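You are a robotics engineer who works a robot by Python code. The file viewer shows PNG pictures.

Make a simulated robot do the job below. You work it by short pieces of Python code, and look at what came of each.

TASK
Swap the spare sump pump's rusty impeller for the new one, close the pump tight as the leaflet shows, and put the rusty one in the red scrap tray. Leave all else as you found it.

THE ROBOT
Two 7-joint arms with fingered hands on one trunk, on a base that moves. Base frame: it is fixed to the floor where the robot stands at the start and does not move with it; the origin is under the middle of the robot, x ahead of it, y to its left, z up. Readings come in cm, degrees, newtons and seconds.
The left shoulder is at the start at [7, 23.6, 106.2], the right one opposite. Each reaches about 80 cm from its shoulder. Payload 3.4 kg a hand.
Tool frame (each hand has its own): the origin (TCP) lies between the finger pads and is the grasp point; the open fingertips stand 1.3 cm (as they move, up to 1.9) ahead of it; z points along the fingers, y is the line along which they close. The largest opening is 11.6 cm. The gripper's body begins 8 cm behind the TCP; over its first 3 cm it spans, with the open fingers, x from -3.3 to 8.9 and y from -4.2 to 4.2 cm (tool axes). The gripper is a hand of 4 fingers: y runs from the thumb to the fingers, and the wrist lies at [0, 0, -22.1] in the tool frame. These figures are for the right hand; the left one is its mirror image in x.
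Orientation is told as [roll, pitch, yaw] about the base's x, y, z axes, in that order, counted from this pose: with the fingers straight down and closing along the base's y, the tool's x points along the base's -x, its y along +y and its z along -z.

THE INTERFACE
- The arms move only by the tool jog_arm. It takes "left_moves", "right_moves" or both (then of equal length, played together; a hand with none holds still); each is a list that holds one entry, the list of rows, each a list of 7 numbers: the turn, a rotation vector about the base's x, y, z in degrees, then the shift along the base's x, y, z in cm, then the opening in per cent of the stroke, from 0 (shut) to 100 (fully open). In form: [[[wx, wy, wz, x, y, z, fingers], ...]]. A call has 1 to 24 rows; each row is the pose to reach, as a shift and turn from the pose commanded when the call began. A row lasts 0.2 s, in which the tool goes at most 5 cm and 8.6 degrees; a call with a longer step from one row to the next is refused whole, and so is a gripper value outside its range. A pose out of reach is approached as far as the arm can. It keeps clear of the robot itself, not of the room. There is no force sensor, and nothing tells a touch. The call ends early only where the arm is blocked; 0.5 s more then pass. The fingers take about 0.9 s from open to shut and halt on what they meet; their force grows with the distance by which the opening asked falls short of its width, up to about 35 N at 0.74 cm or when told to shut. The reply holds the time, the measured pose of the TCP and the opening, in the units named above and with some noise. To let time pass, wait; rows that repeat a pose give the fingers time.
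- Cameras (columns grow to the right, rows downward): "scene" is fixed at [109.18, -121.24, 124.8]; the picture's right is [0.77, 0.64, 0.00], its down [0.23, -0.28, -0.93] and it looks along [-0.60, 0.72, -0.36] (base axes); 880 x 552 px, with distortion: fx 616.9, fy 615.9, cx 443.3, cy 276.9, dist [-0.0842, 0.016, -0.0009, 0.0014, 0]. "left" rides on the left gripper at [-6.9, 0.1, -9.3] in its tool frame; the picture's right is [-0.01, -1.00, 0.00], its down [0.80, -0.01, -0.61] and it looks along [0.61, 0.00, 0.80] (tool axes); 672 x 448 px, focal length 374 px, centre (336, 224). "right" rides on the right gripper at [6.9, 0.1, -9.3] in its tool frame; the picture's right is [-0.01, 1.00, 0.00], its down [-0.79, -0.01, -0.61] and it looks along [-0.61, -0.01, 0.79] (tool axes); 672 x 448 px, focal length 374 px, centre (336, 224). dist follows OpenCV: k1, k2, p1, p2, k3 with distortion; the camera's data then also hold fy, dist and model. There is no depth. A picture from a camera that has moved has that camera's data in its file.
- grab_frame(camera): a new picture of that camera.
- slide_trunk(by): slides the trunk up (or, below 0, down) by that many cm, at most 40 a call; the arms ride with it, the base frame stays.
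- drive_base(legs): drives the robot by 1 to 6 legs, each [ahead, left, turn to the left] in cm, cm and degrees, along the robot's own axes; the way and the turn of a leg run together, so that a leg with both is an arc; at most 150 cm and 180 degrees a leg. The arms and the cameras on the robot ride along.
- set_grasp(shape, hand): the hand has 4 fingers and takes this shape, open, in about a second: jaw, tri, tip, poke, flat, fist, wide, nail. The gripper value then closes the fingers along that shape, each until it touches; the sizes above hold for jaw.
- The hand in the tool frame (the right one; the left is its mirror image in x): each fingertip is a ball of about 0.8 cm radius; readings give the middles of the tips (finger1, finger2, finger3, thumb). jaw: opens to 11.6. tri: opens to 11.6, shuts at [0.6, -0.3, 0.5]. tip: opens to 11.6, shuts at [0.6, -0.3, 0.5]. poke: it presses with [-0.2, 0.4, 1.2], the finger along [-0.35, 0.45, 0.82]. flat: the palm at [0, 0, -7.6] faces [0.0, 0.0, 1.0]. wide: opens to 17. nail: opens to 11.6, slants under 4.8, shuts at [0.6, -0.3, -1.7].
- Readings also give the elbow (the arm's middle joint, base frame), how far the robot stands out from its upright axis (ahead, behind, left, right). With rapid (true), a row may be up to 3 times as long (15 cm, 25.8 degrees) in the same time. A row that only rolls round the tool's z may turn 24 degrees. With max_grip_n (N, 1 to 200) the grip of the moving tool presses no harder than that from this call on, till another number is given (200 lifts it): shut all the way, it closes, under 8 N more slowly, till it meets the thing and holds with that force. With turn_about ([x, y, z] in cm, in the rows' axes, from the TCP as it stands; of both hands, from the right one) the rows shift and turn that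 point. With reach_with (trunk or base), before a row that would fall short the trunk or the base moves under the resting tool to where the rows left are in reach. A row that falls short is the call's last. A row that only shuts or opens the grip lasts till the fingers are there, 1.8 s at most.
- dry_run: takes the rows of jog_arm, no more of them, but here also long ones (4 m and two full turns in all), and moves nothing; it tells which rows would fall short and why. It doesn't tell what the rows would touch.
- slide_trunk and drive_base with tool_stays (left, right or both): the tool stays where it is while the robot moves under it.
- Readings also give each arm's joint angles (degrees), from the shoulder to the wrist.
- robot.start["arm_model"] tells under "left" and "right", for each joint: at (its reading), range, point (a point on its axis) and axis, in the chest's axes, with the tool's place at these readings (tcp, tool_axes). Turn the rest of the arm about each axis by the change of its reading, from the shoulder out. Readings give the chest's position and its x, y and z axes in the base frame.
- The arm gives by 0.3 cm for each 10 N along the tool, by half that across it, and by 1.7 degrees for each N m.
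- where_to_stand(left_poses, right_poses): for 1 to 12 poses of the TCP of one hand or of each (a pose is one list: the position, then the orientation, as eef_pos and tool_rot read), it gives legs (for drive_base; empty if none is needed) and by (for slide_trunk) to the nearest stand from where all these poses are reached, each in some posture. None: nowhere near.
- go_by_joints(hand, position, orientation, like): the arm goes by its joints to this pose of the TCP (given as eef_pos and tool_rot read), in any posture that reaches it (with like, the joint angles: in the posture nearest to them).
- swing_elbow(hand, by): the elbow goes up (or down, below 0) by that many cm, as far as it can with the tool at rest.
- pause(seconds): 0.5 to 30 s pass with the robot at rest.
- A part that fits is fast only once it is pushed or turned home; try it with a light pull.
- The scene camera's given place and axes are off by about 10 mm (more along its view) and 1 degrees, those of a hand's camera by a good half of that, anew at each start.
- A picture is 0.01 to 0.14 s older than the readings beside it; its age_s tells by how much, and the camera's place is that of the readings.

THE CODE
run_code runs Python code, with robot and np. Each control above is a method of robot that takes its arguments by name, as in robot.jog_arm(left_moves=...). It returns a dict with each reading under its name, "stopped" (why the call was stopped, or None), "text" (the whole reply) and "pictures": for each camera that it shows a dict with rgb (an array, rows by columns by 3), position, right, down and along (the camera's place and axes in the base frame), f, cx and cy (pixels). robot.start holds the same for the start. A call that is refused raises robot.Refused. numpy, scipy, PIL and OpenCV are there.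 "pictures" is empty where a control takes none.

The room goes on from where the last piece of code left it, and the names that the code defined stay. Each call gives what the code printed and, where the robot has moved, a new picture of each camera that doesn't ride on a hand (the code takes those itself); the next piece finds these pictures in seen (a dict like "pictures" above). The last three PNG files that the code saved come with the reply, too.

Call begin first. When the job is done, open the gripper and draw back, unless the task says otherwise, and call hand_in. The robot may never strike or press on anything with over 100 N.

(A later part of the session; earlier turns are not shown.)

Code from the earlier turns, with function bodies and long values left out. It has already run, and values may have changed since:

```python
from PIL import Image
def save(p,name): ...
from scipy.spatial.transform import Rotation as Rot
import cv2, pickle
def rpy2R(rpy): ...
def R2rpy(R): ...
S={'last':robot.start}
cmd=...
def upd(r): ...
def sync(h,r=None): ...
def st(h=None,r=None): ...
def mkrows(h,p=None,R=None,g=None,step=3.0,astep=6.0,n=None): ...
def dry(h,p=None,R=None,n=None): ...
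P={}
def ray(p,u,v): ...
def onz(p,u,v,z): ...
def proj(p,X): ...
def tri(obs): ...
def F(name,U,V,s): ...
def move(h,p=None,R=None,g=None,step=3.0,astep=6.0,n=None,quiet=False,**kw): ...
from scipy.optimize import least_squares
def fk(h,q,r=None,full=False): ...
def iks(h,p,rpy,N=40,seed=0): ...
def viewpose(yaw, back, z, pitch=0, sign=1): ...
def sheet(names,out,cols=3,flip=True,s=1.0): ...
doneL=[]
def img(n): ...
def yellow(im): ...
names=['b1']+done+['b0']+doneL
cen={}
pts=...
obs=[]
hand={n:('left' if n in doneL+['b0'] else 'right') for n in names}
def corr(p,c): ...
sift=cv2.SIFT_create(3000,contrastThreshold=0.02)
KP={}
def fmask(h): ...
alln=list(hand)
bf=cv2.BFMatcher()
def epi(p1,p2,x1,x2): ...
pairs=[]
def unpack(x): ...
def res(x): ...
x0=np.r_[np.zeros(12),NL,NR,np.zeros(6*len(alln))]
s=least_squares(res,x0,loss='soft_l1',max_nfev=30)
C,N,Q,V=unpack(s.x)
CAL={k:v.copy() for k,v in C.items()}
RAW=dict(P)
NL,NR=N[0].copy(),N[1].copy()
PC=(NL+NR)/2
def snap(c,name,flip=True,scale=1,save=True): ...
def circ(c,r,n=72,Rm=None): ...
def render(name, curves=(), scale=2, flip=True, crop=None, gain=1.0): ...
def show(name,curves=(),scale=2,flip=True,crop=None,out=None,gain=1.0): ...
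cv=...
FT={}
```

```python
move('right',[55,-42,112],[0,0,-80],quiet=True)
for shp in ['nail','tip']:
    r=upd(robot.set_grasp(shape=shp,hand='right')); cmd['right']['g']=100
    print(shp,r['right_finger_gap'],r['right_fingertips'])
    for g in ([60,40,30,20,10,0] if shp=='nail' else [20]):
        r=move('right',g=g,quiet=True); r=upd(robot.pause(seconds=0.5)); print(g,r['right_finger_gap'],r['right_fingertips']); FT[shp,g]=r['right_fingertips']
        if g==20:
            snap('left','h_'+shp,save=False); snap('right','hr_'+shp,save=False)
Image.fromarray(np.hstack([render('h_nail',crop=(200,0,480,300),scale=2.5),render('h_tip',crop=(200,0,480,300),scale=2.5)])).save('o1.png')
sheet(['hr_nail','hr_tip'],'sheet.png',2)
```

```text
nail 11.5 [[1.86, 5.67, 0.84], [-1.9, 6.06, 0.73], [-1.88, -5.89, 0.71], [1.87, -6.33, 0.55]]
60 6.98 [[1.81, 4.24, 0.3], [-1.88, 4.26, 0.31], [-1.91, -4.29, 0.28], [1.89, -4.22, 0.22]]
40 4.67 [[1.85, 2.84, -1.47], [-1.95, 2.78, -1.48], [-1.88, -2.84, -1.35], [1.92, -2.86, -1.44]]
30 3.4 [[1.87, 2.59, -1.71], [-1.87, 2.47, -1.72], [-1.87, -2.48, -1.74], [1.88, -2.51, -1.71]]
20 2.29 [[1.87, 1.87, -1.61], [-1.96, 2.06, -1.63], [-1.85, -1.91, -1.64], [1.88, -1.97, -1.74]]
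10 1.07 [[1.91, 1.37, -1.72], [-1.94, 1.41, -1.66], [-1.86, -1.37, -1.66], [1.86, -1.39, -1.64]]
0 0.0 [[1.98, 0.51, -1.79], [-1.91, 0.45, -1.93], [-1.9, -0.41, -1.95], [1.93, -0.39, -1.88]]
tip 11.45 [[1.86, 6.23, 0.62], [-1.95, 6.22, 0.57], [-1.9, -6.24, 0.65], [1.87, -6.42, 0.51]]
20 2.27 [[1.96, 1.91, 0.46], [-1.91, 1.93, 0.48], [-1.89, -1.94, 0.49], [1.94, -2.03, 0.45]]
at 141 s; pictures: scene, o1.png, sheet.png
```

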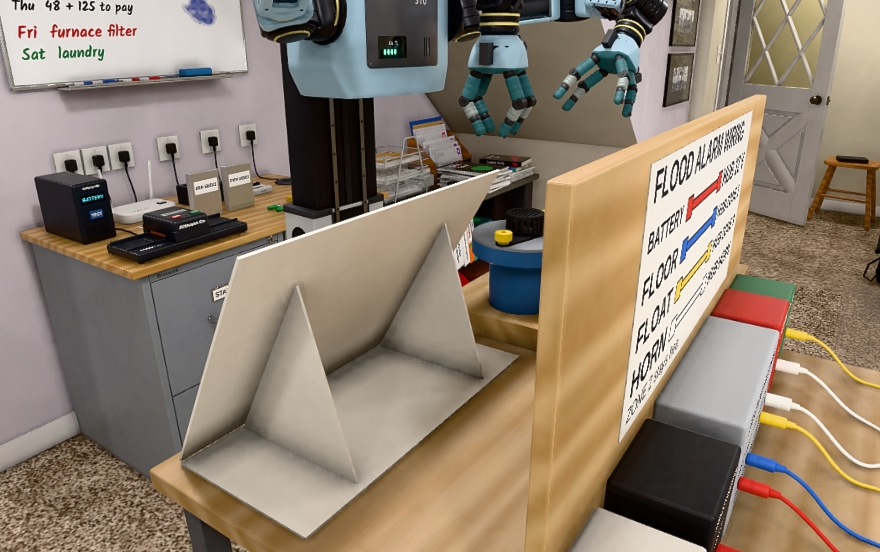

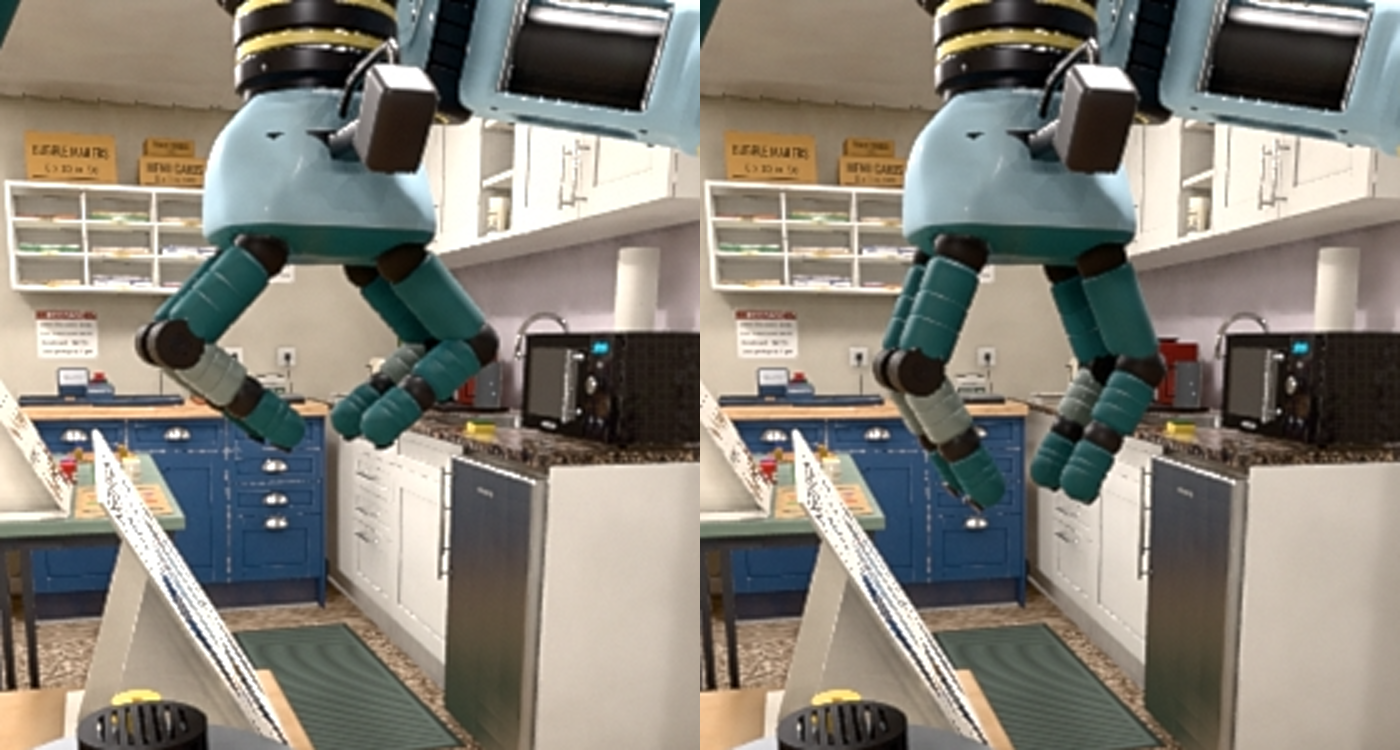

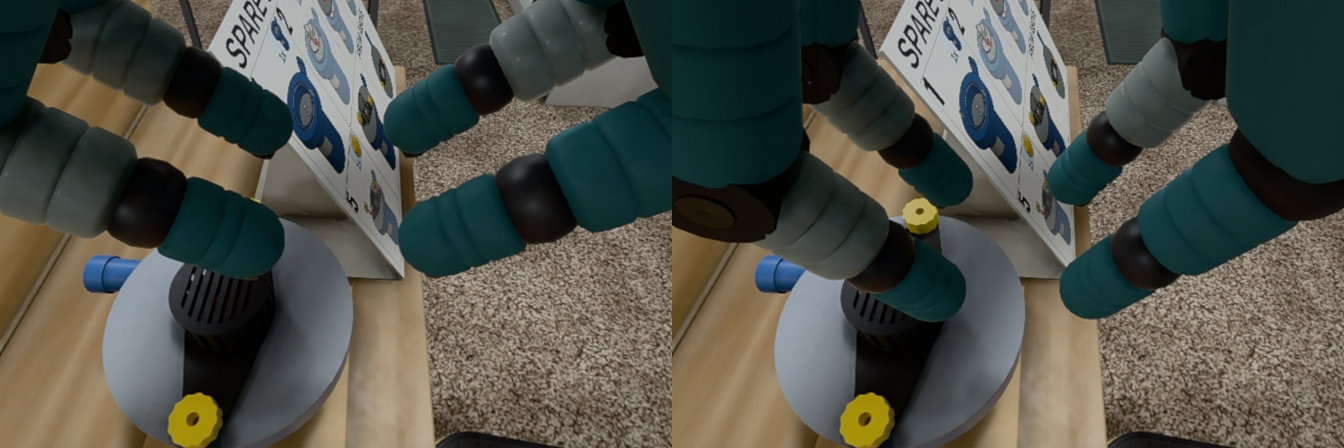

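```python
r=S['last']; Rt=rpy2R(r['right_tool_rot']); pt=np.array(r['right_eef_pos'])
def ontool(name,U,V,xt):
    o,d=ray(*F(name,U,V,1)); o=Rt.T@(o-pt); d=Rt.T@d
    return o+d*(xt-o[0])/d[0]
for nm,(U,V) in dict(b1=(962,248),k1=(913,370),d1=(960,443),t1=(982,486),b2=(1105,260),k2=(1135,368),d2=(1103,435),t2=(1081,480),k1out=(886,370),palmL=(905,225),palmR=(1135,235)).items():
    print(nm,ontool('h_tip',200+(U-700)/2.5,V/2.5,1.9))
for nm,(U,V) in dict(camTL=(1075,65),camBR=(1135,172)).items():
    print(nm,ontool('h_tip',200+(U-700)/2.5,V/2.5,8))
for nm,(U,V) in dict(b1=(262,250),k1=(178,345),d1=(243,400),t1=(282,428)).items():
    print('nail',nm,ontool('h_nail',200+U/2.5,V/2.5,1.9))
print(r['text'])
```

```text
b1 [ 1.9   2.33 -7.99]
k1 [ 1.9   4.22 -3.76]
d1 [ 1.9   2.54 -1.09]
t1 [1.9  1.71 0.56]
b2 [ 1.9  -3.19 -7.73]
k2 [ 1.9  -4.52 -3.76]
d2 [ 1.9  -3.21 -1.21]
t2 [ 1.9  -2.31  0.52]
k1out [ 1.9   5.19 -3.77]
palmL [ 1.9   4.35 -8.68]
palmR [ 1.9  -4.4  -8.66]
camTL [  8.     0.45 -12.56]
camBR [ 8.   -1.53 -9.76]
nail b1 [ 1.9   2.33 -7.92]
nail k1 [ 1.9   5.44 -4.63]
nail d1 [ 1.9   3.14 -2.68]
nail t1 [ 1.9   1.68 -1.62]
t: 140.6
left_eef_pos: [58.02, -15.99, 114.12]
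left_tool_rot: [0.0, 39.7, 80.2]
left_finger_gap: 11.61
left_shape: jaw
left_fingertips: [[-1.83, 6.57, 0.44], [1.89, 6.62, 0.59], [1.97, -6.63, 0.4], [-1.94, -6.55, 0.45]]
left_joint angles: [109.7, 65.5, -111.3, 107.7, -46.6, 66.5, 21.0]
left_elbow: [35.33, 15.37, 133.73]
right_eef_pos: [55.08, -42.1, 111.94]
right_tool_rot: [-0.1, 0.2, -80.1]
right_finger_gap: 2.27
right_shape: tip
right_fingertips: [[1.96, 1.91, 0.46], [-1.91, 1.93, 0.48], [-1.89, -1.94, 0.49], [1.94, -2.03, 0.45]]
right_joint angles: [106.2, 39.1, -99.7, 115.5, 101.6, -85.1, 64.8]
right_elbow: [43.93, -70.58, 136.16]
trunk travel left (down, up): [-80.7, 13.3]
robot x, y, heading: [14.85, -31.86, 0.2]
stands out: [50.9, 26.3, 54.5, 45.0]
chest position: [15.23, -31.99, 130.21]
chest axes: [[1.0, -0.0013, -0.0027], [0.0013, 1.0, -0.0006], [0.0027, 0.0006, 1.0]]
at 141 s; pictures: none, as the robot has not moved
```

```python
def finger_pts(w,zt=0.5):
    b=np.array([2.76,-7.85]);t=np.array([w,zt]);L1,L2=4.4,4.9
    d=np.linalg.norm(t-b);d=min(d,L1+L2-1e-3);a=(L1**2-L2**2+d*d)/(2*d);hh=np.sqrt(max(L1**2-a*a,0));u=(t-b)/np.linalg.norm(t-b)
    k=b+a*u+hh*np.array([u[1],-u[0]]); return b,k,t
def hand_spheres(wa,wi,xa=1.9,h='right'):
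    out=[]
    for x,w in [(xa,wa),(-xa,wi)]:
        b,k,t=finger_pts(w)
        for sg in (1,-1):
            for s_ in np.linspace(0,1,6): q=b+(k-b)*s_; out.append([x,sg*q[0],q[1],1.0,0])
            for s_ in np.linspace(0,1,9): q=k+(t-k)*s_; out.append([x,sg*q[0],q[1],0.97-0.17*s_,(1 if (x==xa and s_>0.7) else 0)])
    for x in np.linspace(-2.3,2.3,4):
        for y in np.linspace(-3.2,3.2,5):
            for z in (-9,-10.5,-12): out.append([x,y,z,1.0,0])
    sx=1 if h=='right' else -1
    for x in (6,7,8):
        for y in (-0.6,0.6):
            for z in (-9.5,-11,-12): out.append([sx*x,y,z,1.1,0])
    for z in (-14,-17,-20,-23): out.append([0,0,z,4.0,0])
    return np.array(out)
def sphere_outline(name,c,r,n=40):
    d=np.array(c)-P[name]['position'];D=np.linalg.norm(d);d/=D
    a=np.cross(d,[0.3,0.5,0.8]);a/=np.linalg.norm(a);b=np.cross(d,a)
    t=np.linspace(0,2*np.pi,n); rr=r*np.sqrt(1-(r/D)**2)
    return np.array(c)-d*r*r/D+rr*(np.outer(np.cos(t),a)+np.outer(np.sin(t),b))
def tips_world(h,r=None):
    r=r or S['last']; return np.array(r[h+'_eef_pos'])+np.array(r[h+'_fingertips'])@rpy2R(r[h+'_tool_rot']).T
tw=tips_world('right')
show('hr_tip',[sphere_outline('hr_tip',c,0.8) for c in tw],3,crop=(170,100,520,350),out='o1',gain=1.5)
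show('h_tip',[sphere_outline('h_tip',c,0.8,20) for c in tw],6,crop=(260,130,420,230),out='o2')
```

```text
at 141 s; pictures: o1.png, o2.png
```

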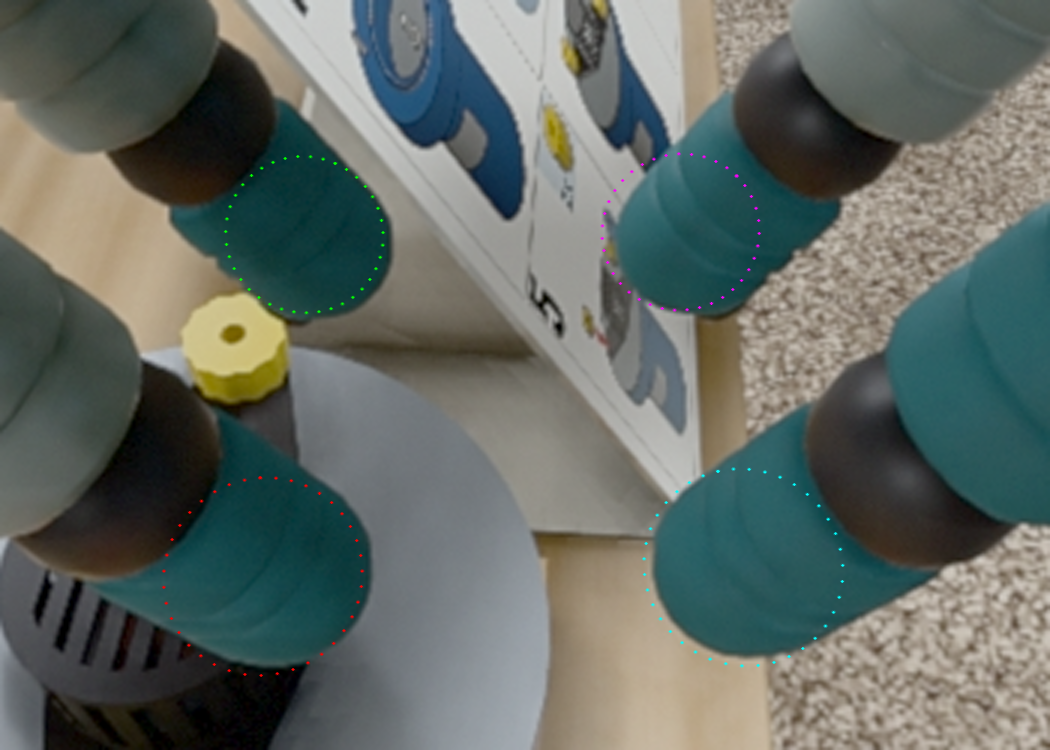

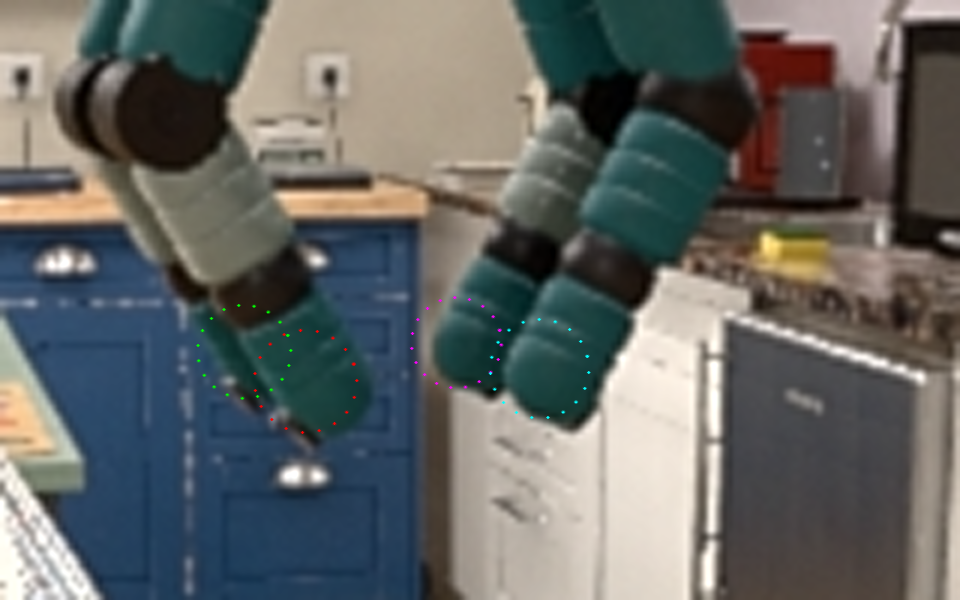

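```python
LTL=np.array([64.83,-55.66,108.44]);LBL=np.array([49.84,-57.02,82.41])
e1=(LTL-LBL);LH=np.linalg.norm(e1);e1/=LH; e2=np.array([np.sin(np.radians(5.4)),-np.cos(np.radians(5.4)),0]);e2-=e1*(e2@e1);e2/=np.linalg.norm(e2);e3=np.cross(e1,e2)
def d_leaf(X):
    d=X-LBL;a=d@e1;b=d@e2;c=d@e3
    return np.sqrt(np.maximum(np.maximum(-a,a-LH),0)**2+np.maximum(np.maximum(-b,b-42),0)**2+np.maximum(np.abs(c)-0.3,0)**2)
def d_cyl(X,c,r,z0,z1):
    a=np.linalg.norm(X[:,:2]-c[:2],axis=1)-r;b=np.maximum(z0-X[:,2],X[:,2]-z1)
    return np.sqrt(np.maximum(a,0)**2+np.maximum(b,0)**2)+np.minimum(np.maximum(a,b),0)
def gpose(c,yaw,pitch,xa,zt=0.5):
    R=rpy2R([0,pitch,yaw]); return np.array(c)-R@np.array([xa,0,zt]),R
def clear(c,yaw,pitch,xa,h='right',ws=((2.4,2.4),(1.9,1.6))):
    p,R=gpose(c,yaw,pitch,xa); out=[]
    for wa,wi in ws:
        H=hand_spheres(wa,wi,xa,h);X=p+H[:,:3]@R.T
        out.append([(d_cyl(X,PC,2.85,96.9,100.25)-H[:,3]).min(),(d_leaf(X)-H[:,3]).min(),(d_cyl(X,PC,7.95,93,97.1)-H[:,3]).min()])
    return np.min(out,0)
def ranges(v,ok):
    out=[];s=None
    for a,o in zip(v,ok):
        if o and s is None: s=a
        if not o and s is not None: out.append((int(s),int(last)));s=None
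        last=a
    if s is not None: out.append((int(s),int(last)))
    return out
yaws=np.arange(-200,161,2)
for nm,Nn in [('L',NL),('R',NR)]:
    c=np.r_[Nn[:2],98.15]
    for xa in (1.9,-1.9):
        for tilt in (0,10,20,30,40,50):
            pitch=tilt*(1 if xa<0 else -1)
            # choose sign that lifts the idle pair
            p,R=gpose(c,0,pitch,xa)
            if (p+R@[-xa,0,0.5])[2]<c[2]-1e-6: pitch=-pitch
            cl=np.array([clear(c,y,pitch,xa) for y in yaws])
            print(nm,xa,pitch,ranges(yaws,(cl[:,0]>0.2)&(cl[:,1]>0.6)&(cl[:,2]>0.1)))
```

```text
L 1.9 0 [(34, 158)]
L 1.9 -10 [(42, 150)]
L 1.9 -20 [(50, 142)]
L 1.9 -30 [(-162, -158), (-10, -8), (58, 132)]
L 1.9 -40 [(-166, -152), (-92, -76), (-16, -4), (70, 122)]
L 1.9 -50 [(-168, -140), (-118, -52), (-28, 0), (78, 112)]
L -1.9 0 [(-146, -22)]
L -1.9 10 [(-138, -30)]
L -1.9 20 [(-130, -38)]
L -1.9 30 [(-190, -188), (-122, -48), (18, 22)]
L -1.9 40 [(-196, -184), (-110, -58), (14, 28), (88, 104)]
L -1.9 50 [(-200, -180), (-102, -68), (12, 40), (62, 128), (152, 160)]
R 1.9 0 []
R 1.9 -10 []
R 1.9 -20 [(-126, -102)]
R 1.9 -30 [(-122, -96)]
R 1.9 -40 [(-110, -88)]
R 1.9 -50 [(-102, -68)]
R -1.9 0 []
R -1.9 10 []
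R -1.9 20 [(54, 78)]
R -1.9 30 [(58, 84)]
R -1.9 40 [(70, 92)]
R -1.9 50 [(78, 112)]
at 141 s; pictures: none, as the robot has not moved
```

```python
CAMT={'left':np.array([-6.9,0.1,-9.3]),'right':np.array([6.9,0.1,-9.3])}
def lookpose(h,T,heading,dist,down,aim=0):
    # camera at 'dist' from T, line of sight 'down' degrees under the horizontal; aim: optical axis this much higher
    hd=np.radians(heading);dn=np.radians(down)
    d=np.array([np.cos(hd)*np.cos(dn),np.sin(hd)*np.cos(dn),-np.sin(dn)])
    tilt=52.6-down+aim
    rpy=[0,tilt,heading-180] if h=='left' else [0,-tilt,heading]
    R=rpy2R(rpy); return np.array(T)-d*dist-R@CAMT[h],R
def look(h,T,heading,dist,down,aim=0,**kw):
    p,R=lookpose(h,T,heading,dist,down,aim); return move(h,p,R,**kw)
upd(robot.set_grasp(shape='jaw',hand='right')); cmd['right']['g']=100
move('right',g=14,quiet=True)
p,R=lookpose('left',NL,300,26,12); print(p,R2rpy(R)); dry('left',p,R)
move('left',p,R)
move('right',[NL[0],NL[1],108],[0,0,-85],quiet=True)
move('right',[NL[0],NL[1],101.5],[0,0,-85],step=2)
upd(robot.pause(seconds=0.5))
def both(tag,T=None,curves=(),sl=4,sr=3,wl=(200,160),wr=(260,220),gain=1.4):
    snap('left',tag+'L',save=False);snap('right',tag+'R',save=False)
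    ims=[]
    for n,s_,w,gn in [(tag+'L',sl,wl,1.0),(tag+'R',sr,wr,gain)]:
        uv=np.array([672,448])-proj(P[n],T)
        x0=int(np.clip(uv[0]-w[0]/2,0,672-w[0]));y0=int(np.clip(uv[1]-w[1]/2,0,448-w[1]))
        ims.append(render(n,curves,s_,True,(x0,y0,x0+w[0],y0+w[1]),gn))
    H=max(i.shape[0] for i in ims)
    Image.fromarray(np.hstack([np.pad(i,((0,H-i.shape[0]),(0,0),(0,0))) for i in ims])).save(tag+'.png')
both('n1',NL,[circ(NL,1.22,24),NL])
```

```text
[ 54.8  -25.9  101.62] [ -0.   40.6 120. ]
every row is in reach
left fingertips at the last pose, as now bent (base frame): [[48.6, -28.4, 100.1], [50.0, -30.9, 102.6], [61.5, -24.3, 102.6], [60.0, -21.8, 100.1]]
left pos [54.87, -26.12, 101.79] rot [-0.2, 40.5, 120.1] gap 11.61 q [93.9, 57.7, -119.1, 132.9, -128.4, 32.7, 122.1] elb [38.61, 13.46, 130.18]
 t 146.0 stopped None
right pos [61.8, -38.33, 101.3] rot [-0.1, -0.1, -85.0] gap 1.63 q [94.8, 24.3, -107.1, 93.5, 93.5, -74.7, 63.0] elb [47.77, -64.49, 131.55]
 t 148.7 stopped None
at 149 s; pictures: scene, n1.png
```

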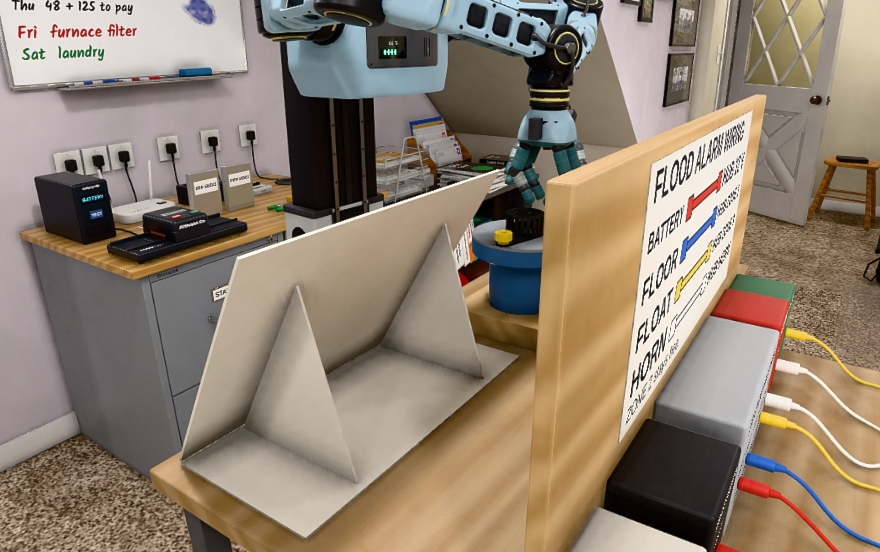

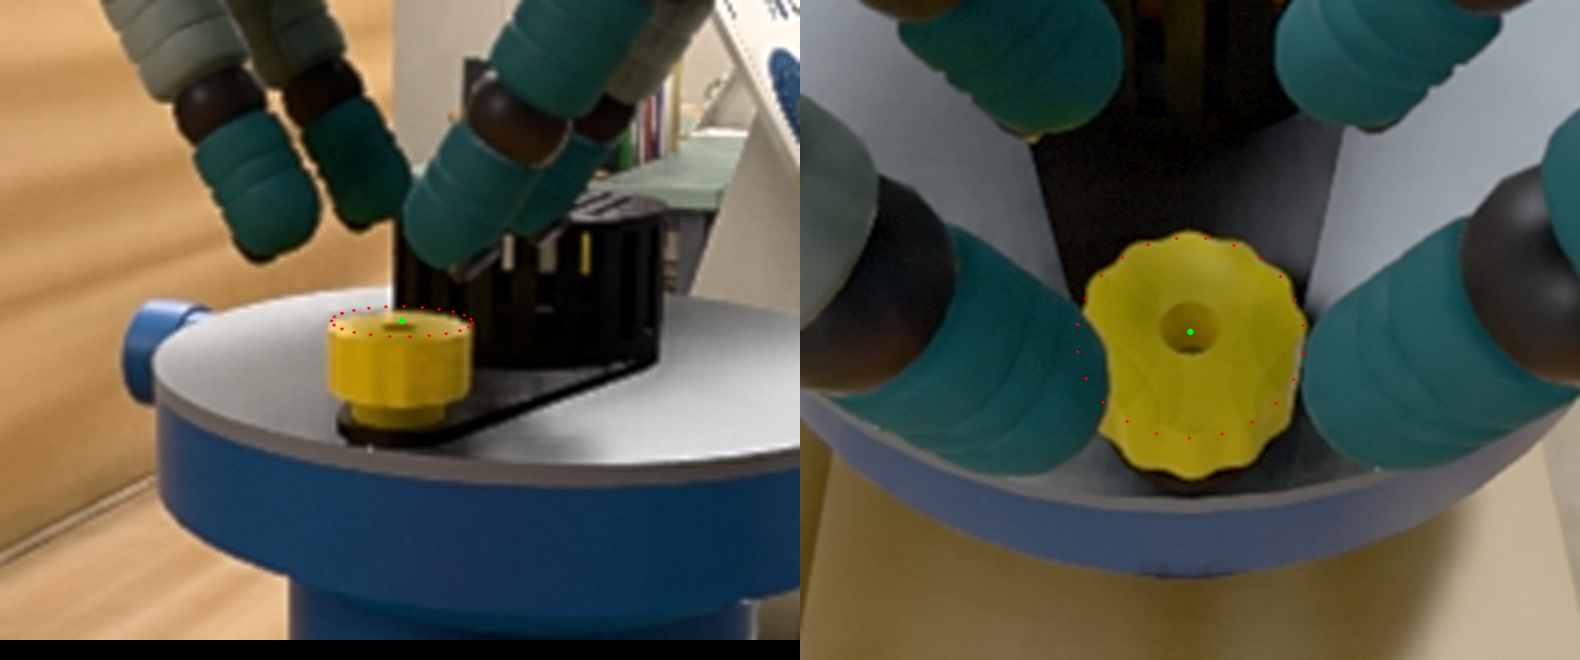

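```python
def meas(h,n=3):
    ps=[];Rs=[];ts=[]
    for i in range(n):
        r=upd(robot.pause(seconds=0.5)); ps.append(r[h+'_eef_pos']);Rs.append(rpy2R(r[h+'_tool_rot']));ts.append(r[h+'_fingertips'])
    return np.mean(ps,0),Rot.from_matrix(Rs).mean().as_matrix(),np.mean(ts,0)
def settle(h,n=2):
    p,R=cmd[h]['p'].copy(),cmd[h]['R'].copy()
    pm,Rm,_=meas(h,n); print('settle err',pm-p,Rot.from_matrix(Rm@R.T).as_rotvec(degrees=True))
    cmd[h]['p'],cmd[h]['R']=pm,Rm
    move(h,p,R,quiet=True)
settle('right')
move('right',[NL[0],NL[1],98.7],step=0.8)
print(meas('right'))
move('right',g=0,max_grip_n=35)
print(meas('right'))
both('n2',NL,[NL])
```

```text
settle err [ 0.01 -0.14 -0.19] [-0.11  0.09 -0.  ]
right pos [61.73, -38.29, 98.79] rot [-0.1, -0.1, -85.0] gap 1.63 q [91.9, 23.4, -108.2, 92.0, 91.2, -72.6, 63.1] elb [47.71, -64.16, 130.4]
 t 152.0 stopped None
(array([ 61.75, -38.28,  98.78]), array([[-0.09,  1.  , -0.  ],
       [ 1.  ,  0.09, -0.  ],
       [-0.  , -0.  , -1.  ]]), array([[ 1.88,  1.59,  0.52],
       [-1.91,  1.58,  0.5 ],
       [-1.9 , -1.57,  0.4 ],
       [ 1.93, -1.51,  0.49]]))
right pos [61.78, -38.25, 98.76] rot [-0.1, 0.0, -85.0] gap 0.0 q [91.9, 23.4, -108.2, 92.0, 91.2, -72.5, 63.0] elb [47.83, -63.96, 130.26]
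 t 154.8 stopped None
(array([ 61.78, -38.25,  98.75]), array([[-0.09,  1.  , -0.  ],
       [ 1.  ,  0.09, -0.  ],
       [-0.  , -0.  , -1.  ]]), array([[ 1.85,  0.43,  0.38],
       [-1.89,  0.38,  0.41],
       [-1.89, -0.55,  0.37],
       [ 1.88, -0.21,  0.3 ]]))
at 156 s; pictures: scene, n2.png
```

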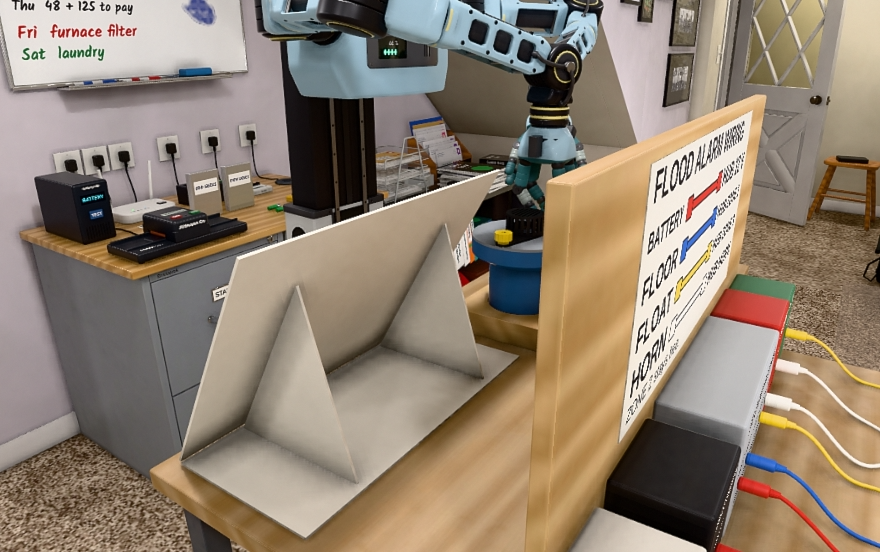

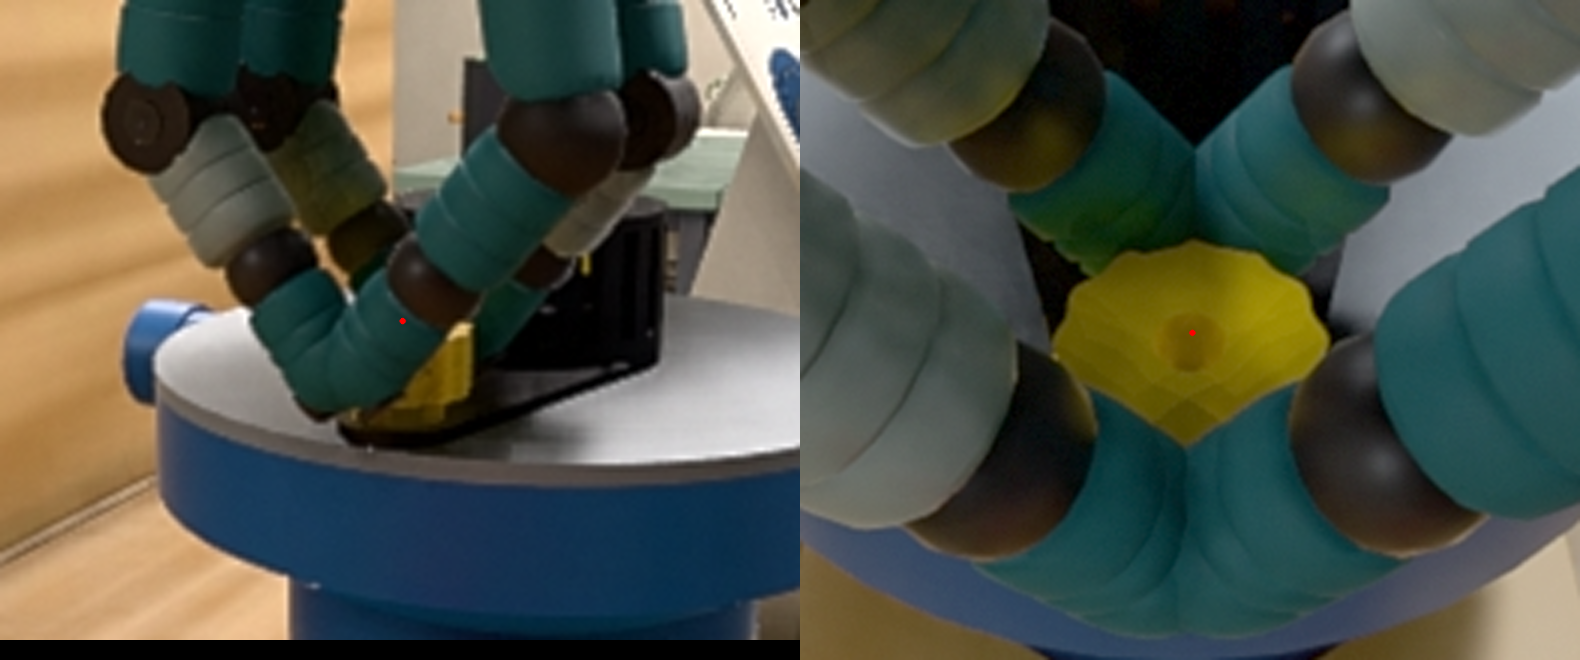

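```python
ims=[render('n2R',[],3,True,(230,130,440,330),1.5)]
for y in (-70,-40):
    move('right',R=[0,0,y],astep=5,quiet=True); upd(robot.pause(seconds=0.5)); st('right')
    snap('right','t%d'%y,save=False); ims.append(render('t%d'%y,[],3,True,(230,130,440,330),1.5))
Image.fromarray(np.hstack(ims)).save('o1.png')
```

```text
right pos [61.72, -38.3, 98.78] rot [0.1, 0.0, -70.3] gap 0.0 q [91.9, 23.5, -108.5, 92.2, 91.0, -72.2, 48.4] elb [47.89, -64.05, 130.23]
 t 158.2 stopped None
right pos [61.77, -38.31, 98.78] rot [0.0, 0.2, -40.3] gap 0.0 q [90.5, 23.5, -107.6, 91.7, 89.9, -72.5, 18.4] elb [48.01, -64.26, 130.6]
 t 160.6 stopped None
at 161 s; pictures: scene, o1.png
```

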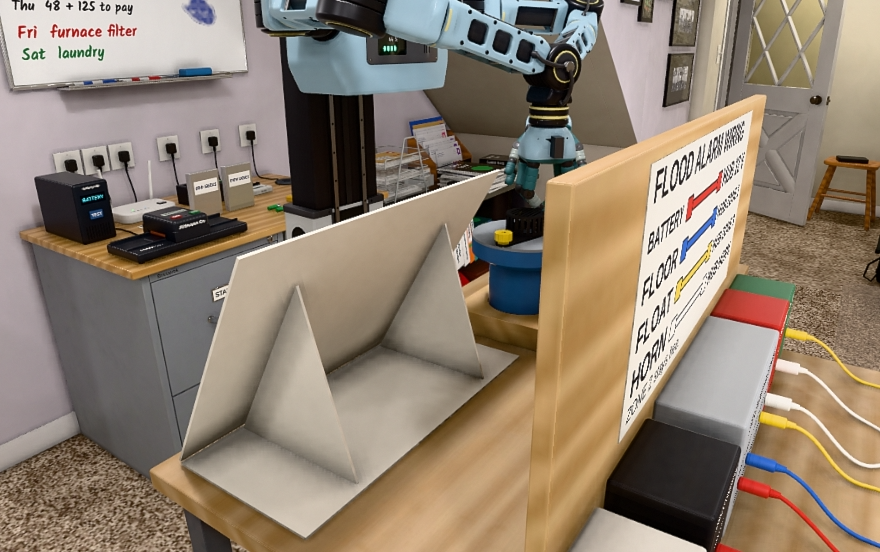

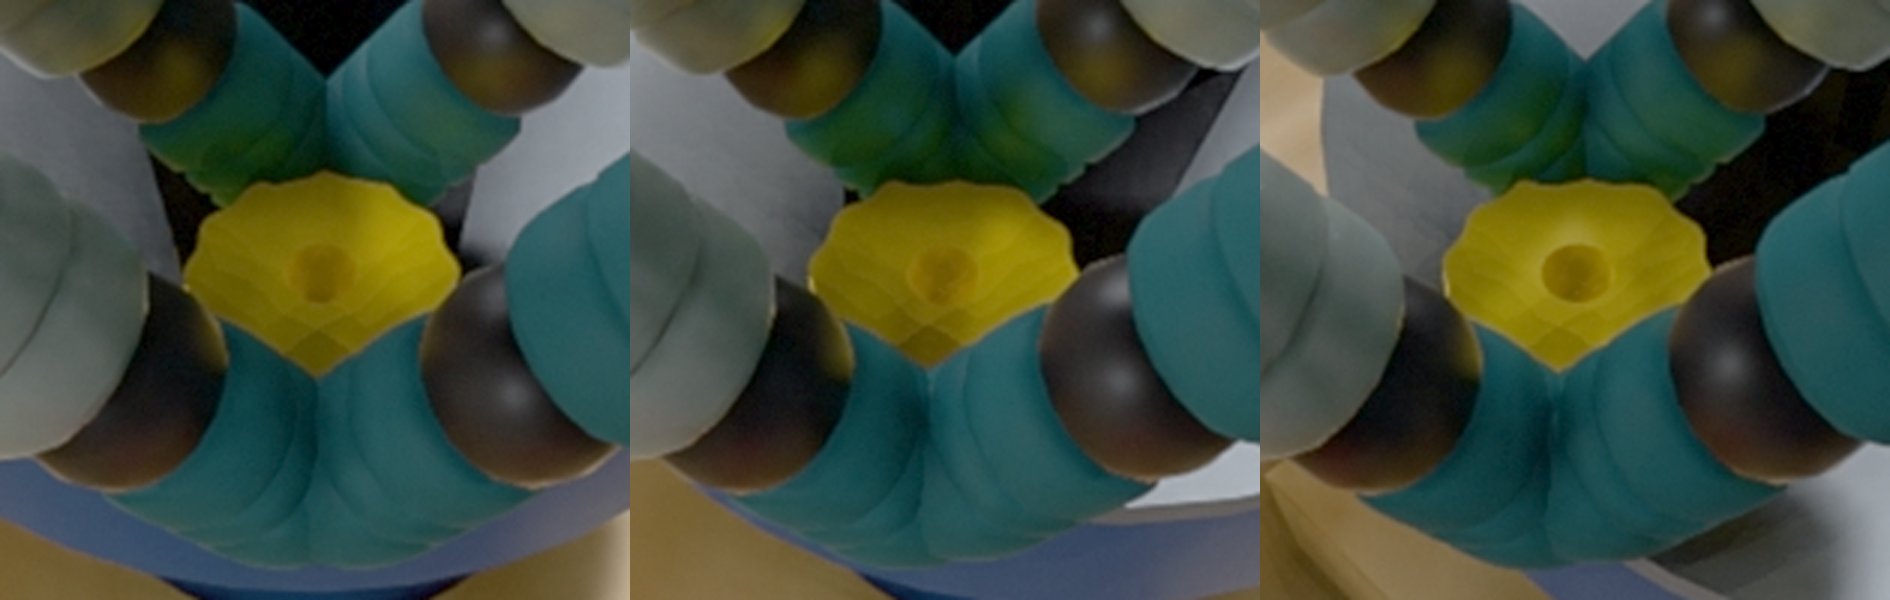

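```python
def path(h,poses,quiet=True,tol=1.0,**kw):
    # poses: list of (p,R,g)
    for k in range(0,len(poses),24):
        ch=poses[k:k+24];c=cmd[h]
        rows=[list(map(float,list(Rot.from_matrix(R@c['R'].T).as_rotvec(degrees=True))+list(np.array(p)-c['p'])+[g])) for p,R,g in ch]
        r=upd(robot.jog_arm(**{h+'_moves':[rows]},**kw))
        c['p'],c['R'],c['g']=np.array(ch[-1][0],float),ch[-1][1],ch[-1][2]
        e=np.linalg.norm(np.array(r[h+'_eef_pos'])-c['p']); ea=Rot.from_matrix(rpy2R(r[h+'_tool_rot'])@c['R'].T).magnitude()*57.3
        short='out of reach' in r['text']
        if r['stopped'] or e>tol or ea>5 or short:
            print('OFF by',round(e,2),round(ea,1),'stopped:',r['stopped'],[l for l in r['text'].split('\n') if 'reach' in l]); sync(h); st(h); S['ok']=False; return r
    S['ok']=True
    if not quiet: st(h)
    return r
def arc(c0,c1,y0,y1,pitch,xa,g,astep=7.5,pitch1=None):
    pitch1=pitch if pitch1 is None else pitch1
    n=int(max(1,np.ceil(np.hypot(y1-y0,pitch1-pitch)/astep)))
    return [gpose(np.array(c0)+(np.array(c1)-c0)*i/n,y0+(y1-y0)*i/n,pitch+(pitch1-pitch)*i/n,xa)+(g,) for i in range(1,n+1)]
move('right',g=29,quiet=True)
move('right',[NL[0],NL[1],102],quiet=True,step=1.5)
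cL=np.r_[NL[:2],98.15]
p,R=gpose(cL+[0,0,3.3],-130,0,-1.9); move('right',p,R,quiet=True)
p,R=gpose(cL,-130,0,-1.9); move('right',p,R,step=0.8,quiet=True)
settle('right')
both('n3',NL,[NL])
move('right',g=0,max_grip_n=35)
print(meas('right',2))
both('n4',NL,[NL])
```

```text
settle err [-0.01  0.11  0.18] [0.42 0.04 0.  ]
right pos [62.91, -36.74, 98.55] rot [0.2, 0.1, -130.1] gap 0.58 q [88.2, 19.6, -106.7, 86.1, 89.1, -72.6, 106.9] elb [48.39, -62.28, 129.95]
 t 174.7 stopped None
(array([ 62.91, -36.74,  98.55]), array([[ 0.64,  0.76,  0.  ],
       [ 0.76, -0.64, -0.  ],
       [ 0.  ,  0.  , -1.  ]]), array([[ 1.88,  0.53,  0.42],
       [-1.99,  1.8 ,  0.42],
       [-1.94, -1.65,  0.38],
       [ 1.89, -0.4 ,  0.31]]))
at 176 s; pictures: scene, n3.png, n4.png
```

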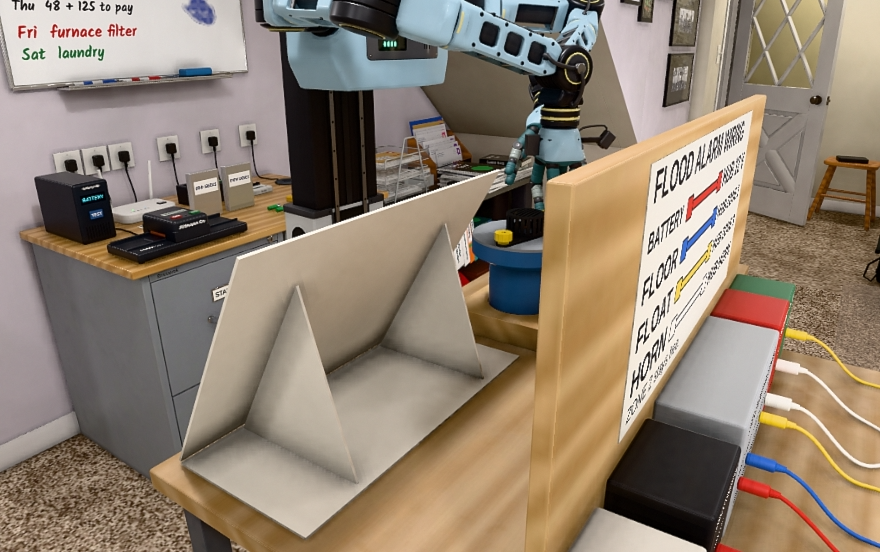

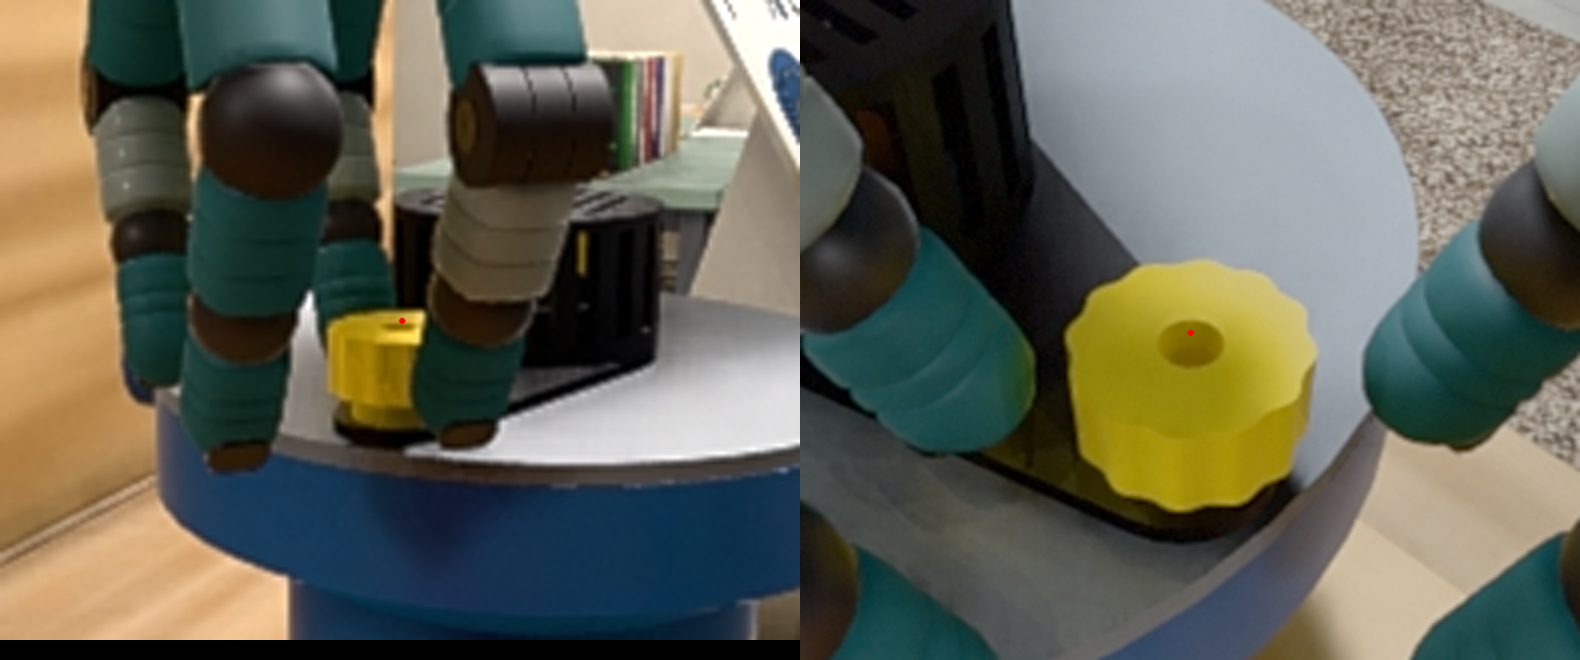

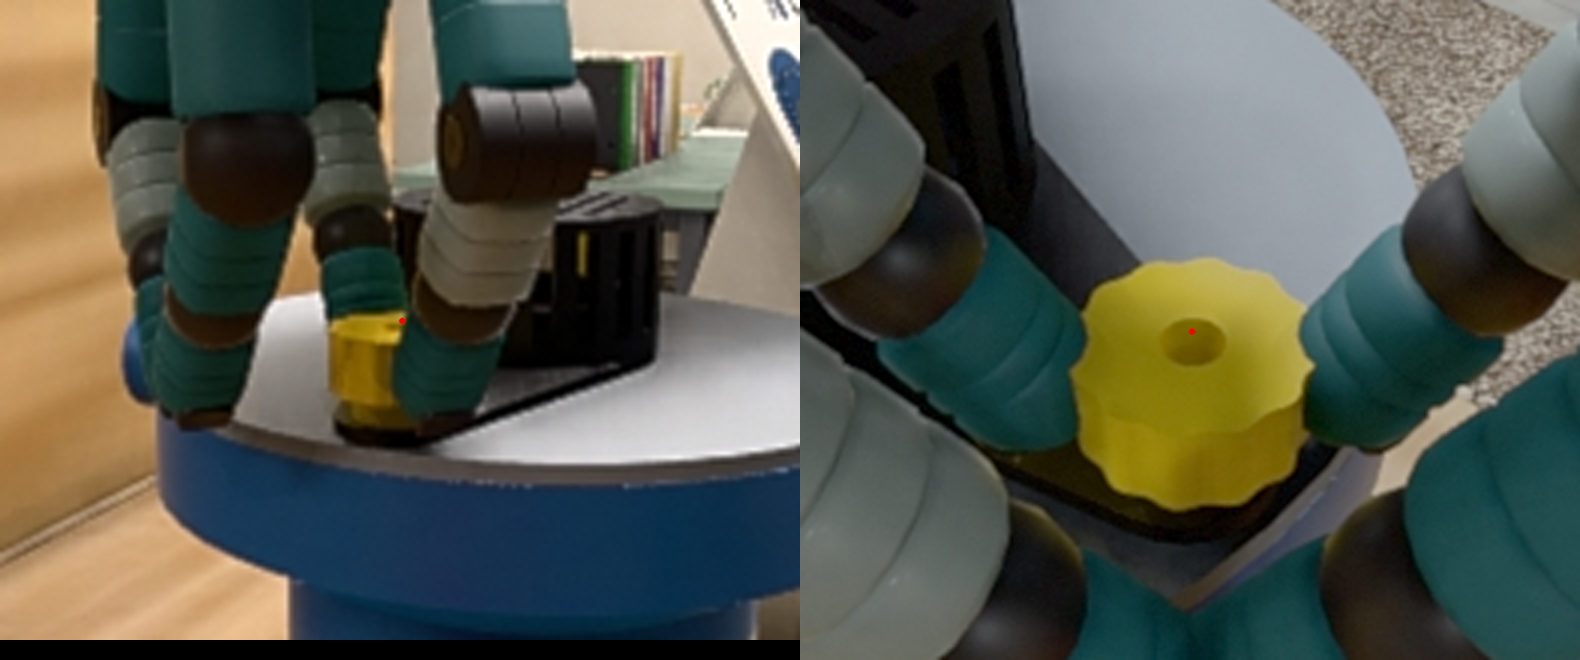

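```python
CR=(260,110,430,260)
ims=[render('n4R',[],3,True,CR,1.5)]
y0=-130
for y in (-115,-70,-30):
    path('right',arc(cL,cL,y0,y,0,-1.9,0,astep=5)); r=upd(robot.pause(seconds=0.5)); st('right'); print(r['right_fingertips']); y0=y
    snap('right','t%d'%y,save=False); ims.append(render('t%d'%y,[],3,True,CR,1.5))
Image.fromarray(np.hstack(ims)).save('o1.png')
both('n5',NL,[NL])
```

```text
right pos [62.43, -36.37, 98.58] rot [0.1, 0.0, -115.1] gap 0.58 q [87.8, 19.7, -106.2, 86.9, 88.6, -72.9, 92.7] elb [48.24, -62.43, 129.58]
 t 177.4 stopped None
[[1.88, 0.53, 0.42], [-1.99, 1.8, 0.42], [-1.94, -1.65, 0.38], [1.89, -0.4, 0.31]]
right pos [61.13, -36.4, 98.64] rot [0.0, 0.1, -69.8] gap 0.58 q [89.5, 20.8, -107.6, 91.1, 88.9, -72.1, 50.3] elb [48.46, -62.59, 130.45]
 t 180.2 stopped None
[[1.88, 0.53, 0.42], [-1.99, 1.8, 0.42], [-1.94, -1.48, 0.4], [1.89, -0.4, 0.31]]
right pos [60.24, -37.26, 98.73] rot [0.4, 0.2, -30.0] gap 0.58 q [89.3, 23.5, -107.8, 94.9, 87.6, -71.4, 11.8] elb [47.9, -63.82, 130.54]
 t 182.9 stopped None
[[1.88, 0.53, 0.42], [-1.99, 1.8, 0.42], [-1.94, -1.48, 0.4], [1.89, -0.4, 0.31]]
at 183 s; pictures: scene, n5.png
```

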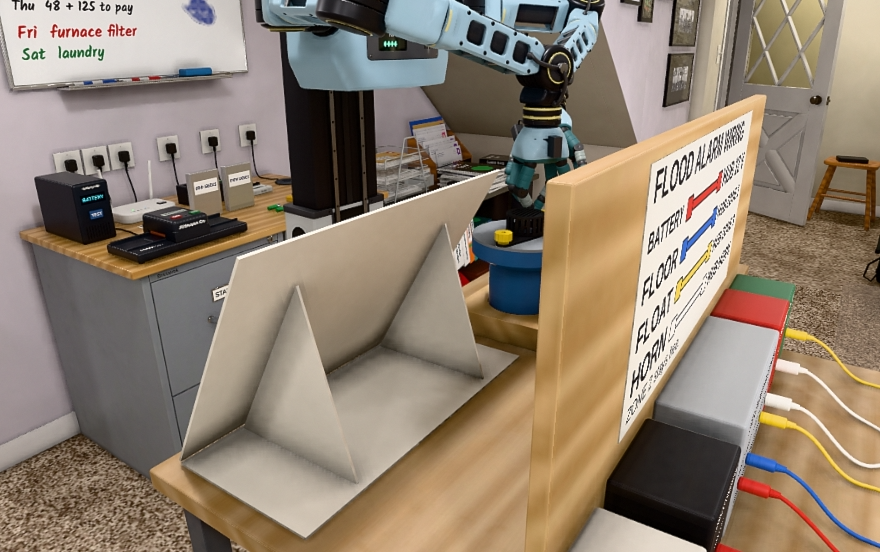

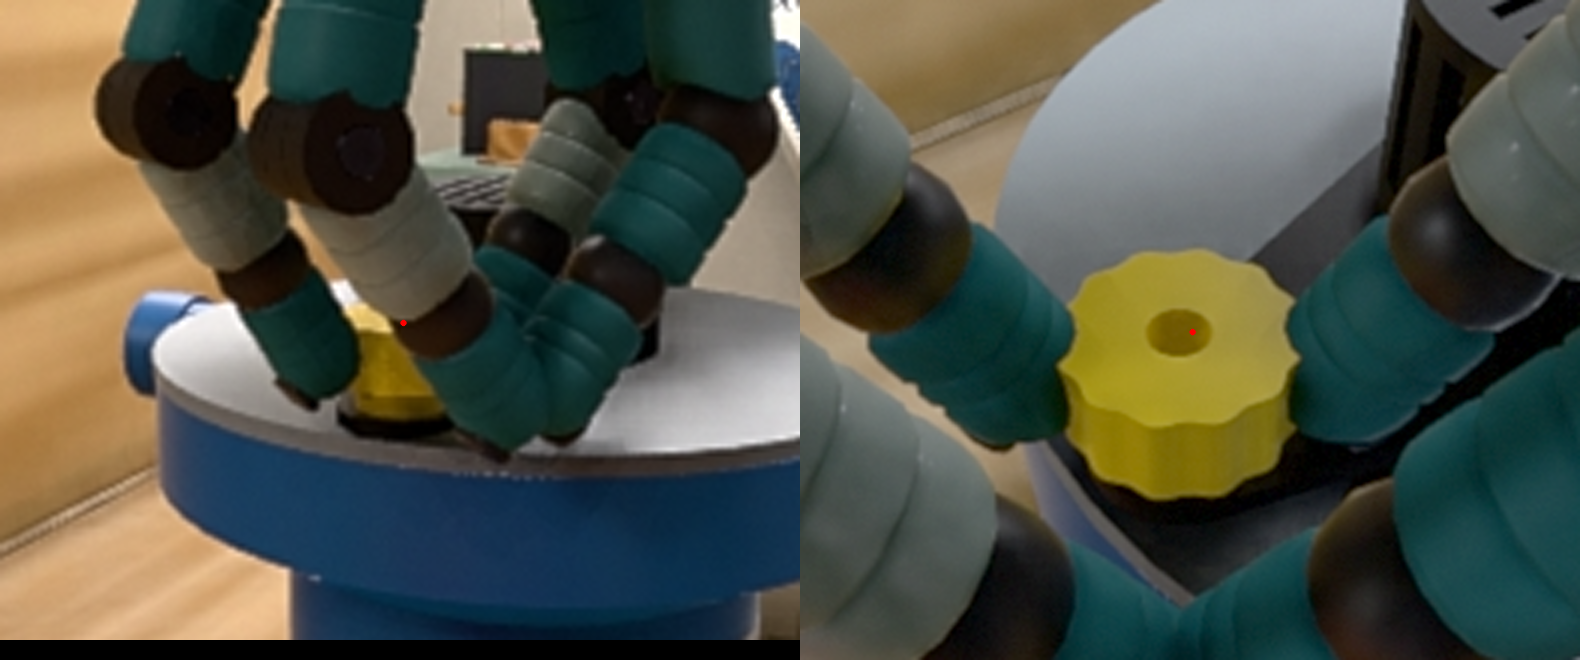

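View /workdir/runs/start0/o1.png

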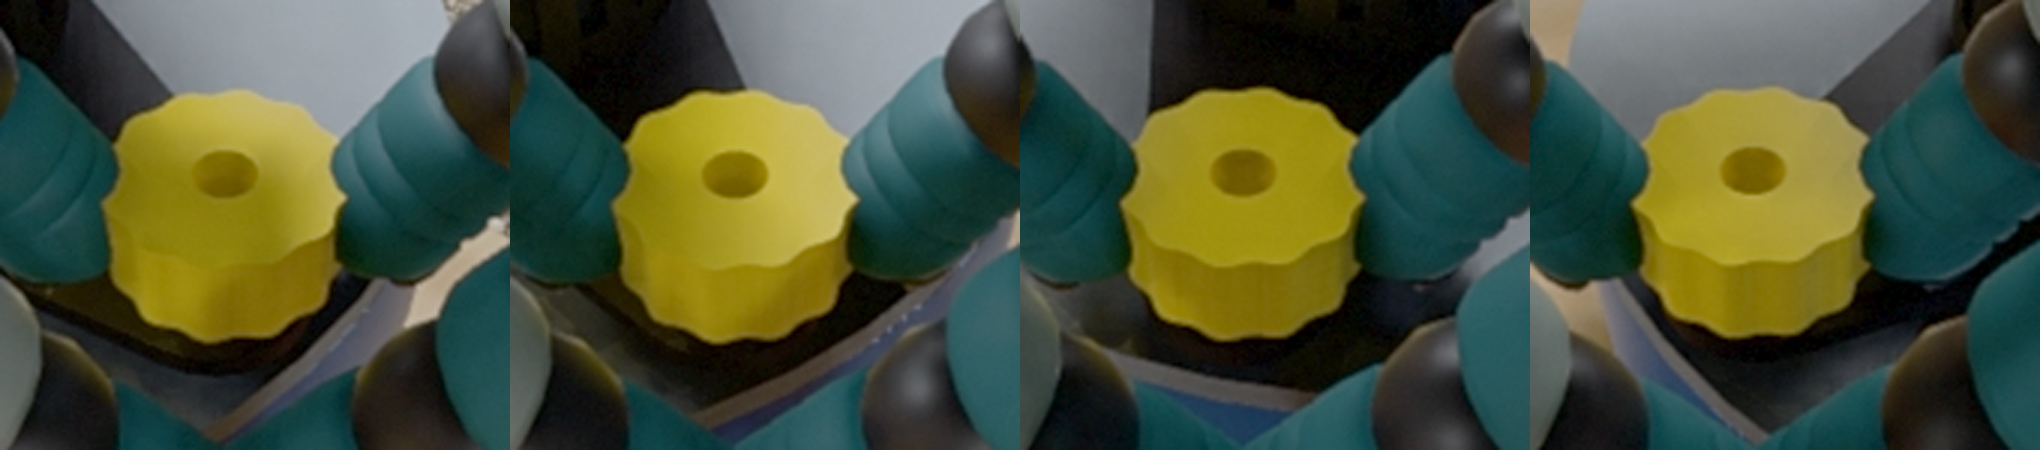

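```python
move('right',g=29,quiet=True)
path('right',arc(cL,cL,-30,-85,0,-1.9,29)); upd(robot.pause(seconds=0.5))
snap('left','m1',save=False); snap('right','m1R',save=False)
c=np.round(np.array([672,448])-proj(P['n1L'],NL)).astype(int)
CL=(c[0]-40,c[1]-25,c[0]+40,c[1]+55)
Image.fromarray(np.hstack([render('n1L',[],8,True,CL),render('m1',[],8,True,CL)])).save('o1.png')
show('m1R',[NL,circ(NL,1.22,24),circ(np.r_[PC[:2],96.85],7.95,200)],4,crop=(230,100,460,300),out='o2',gain=1.4)
```

```text
at 187 s; pictures: scene, o1.png, o2.png
```

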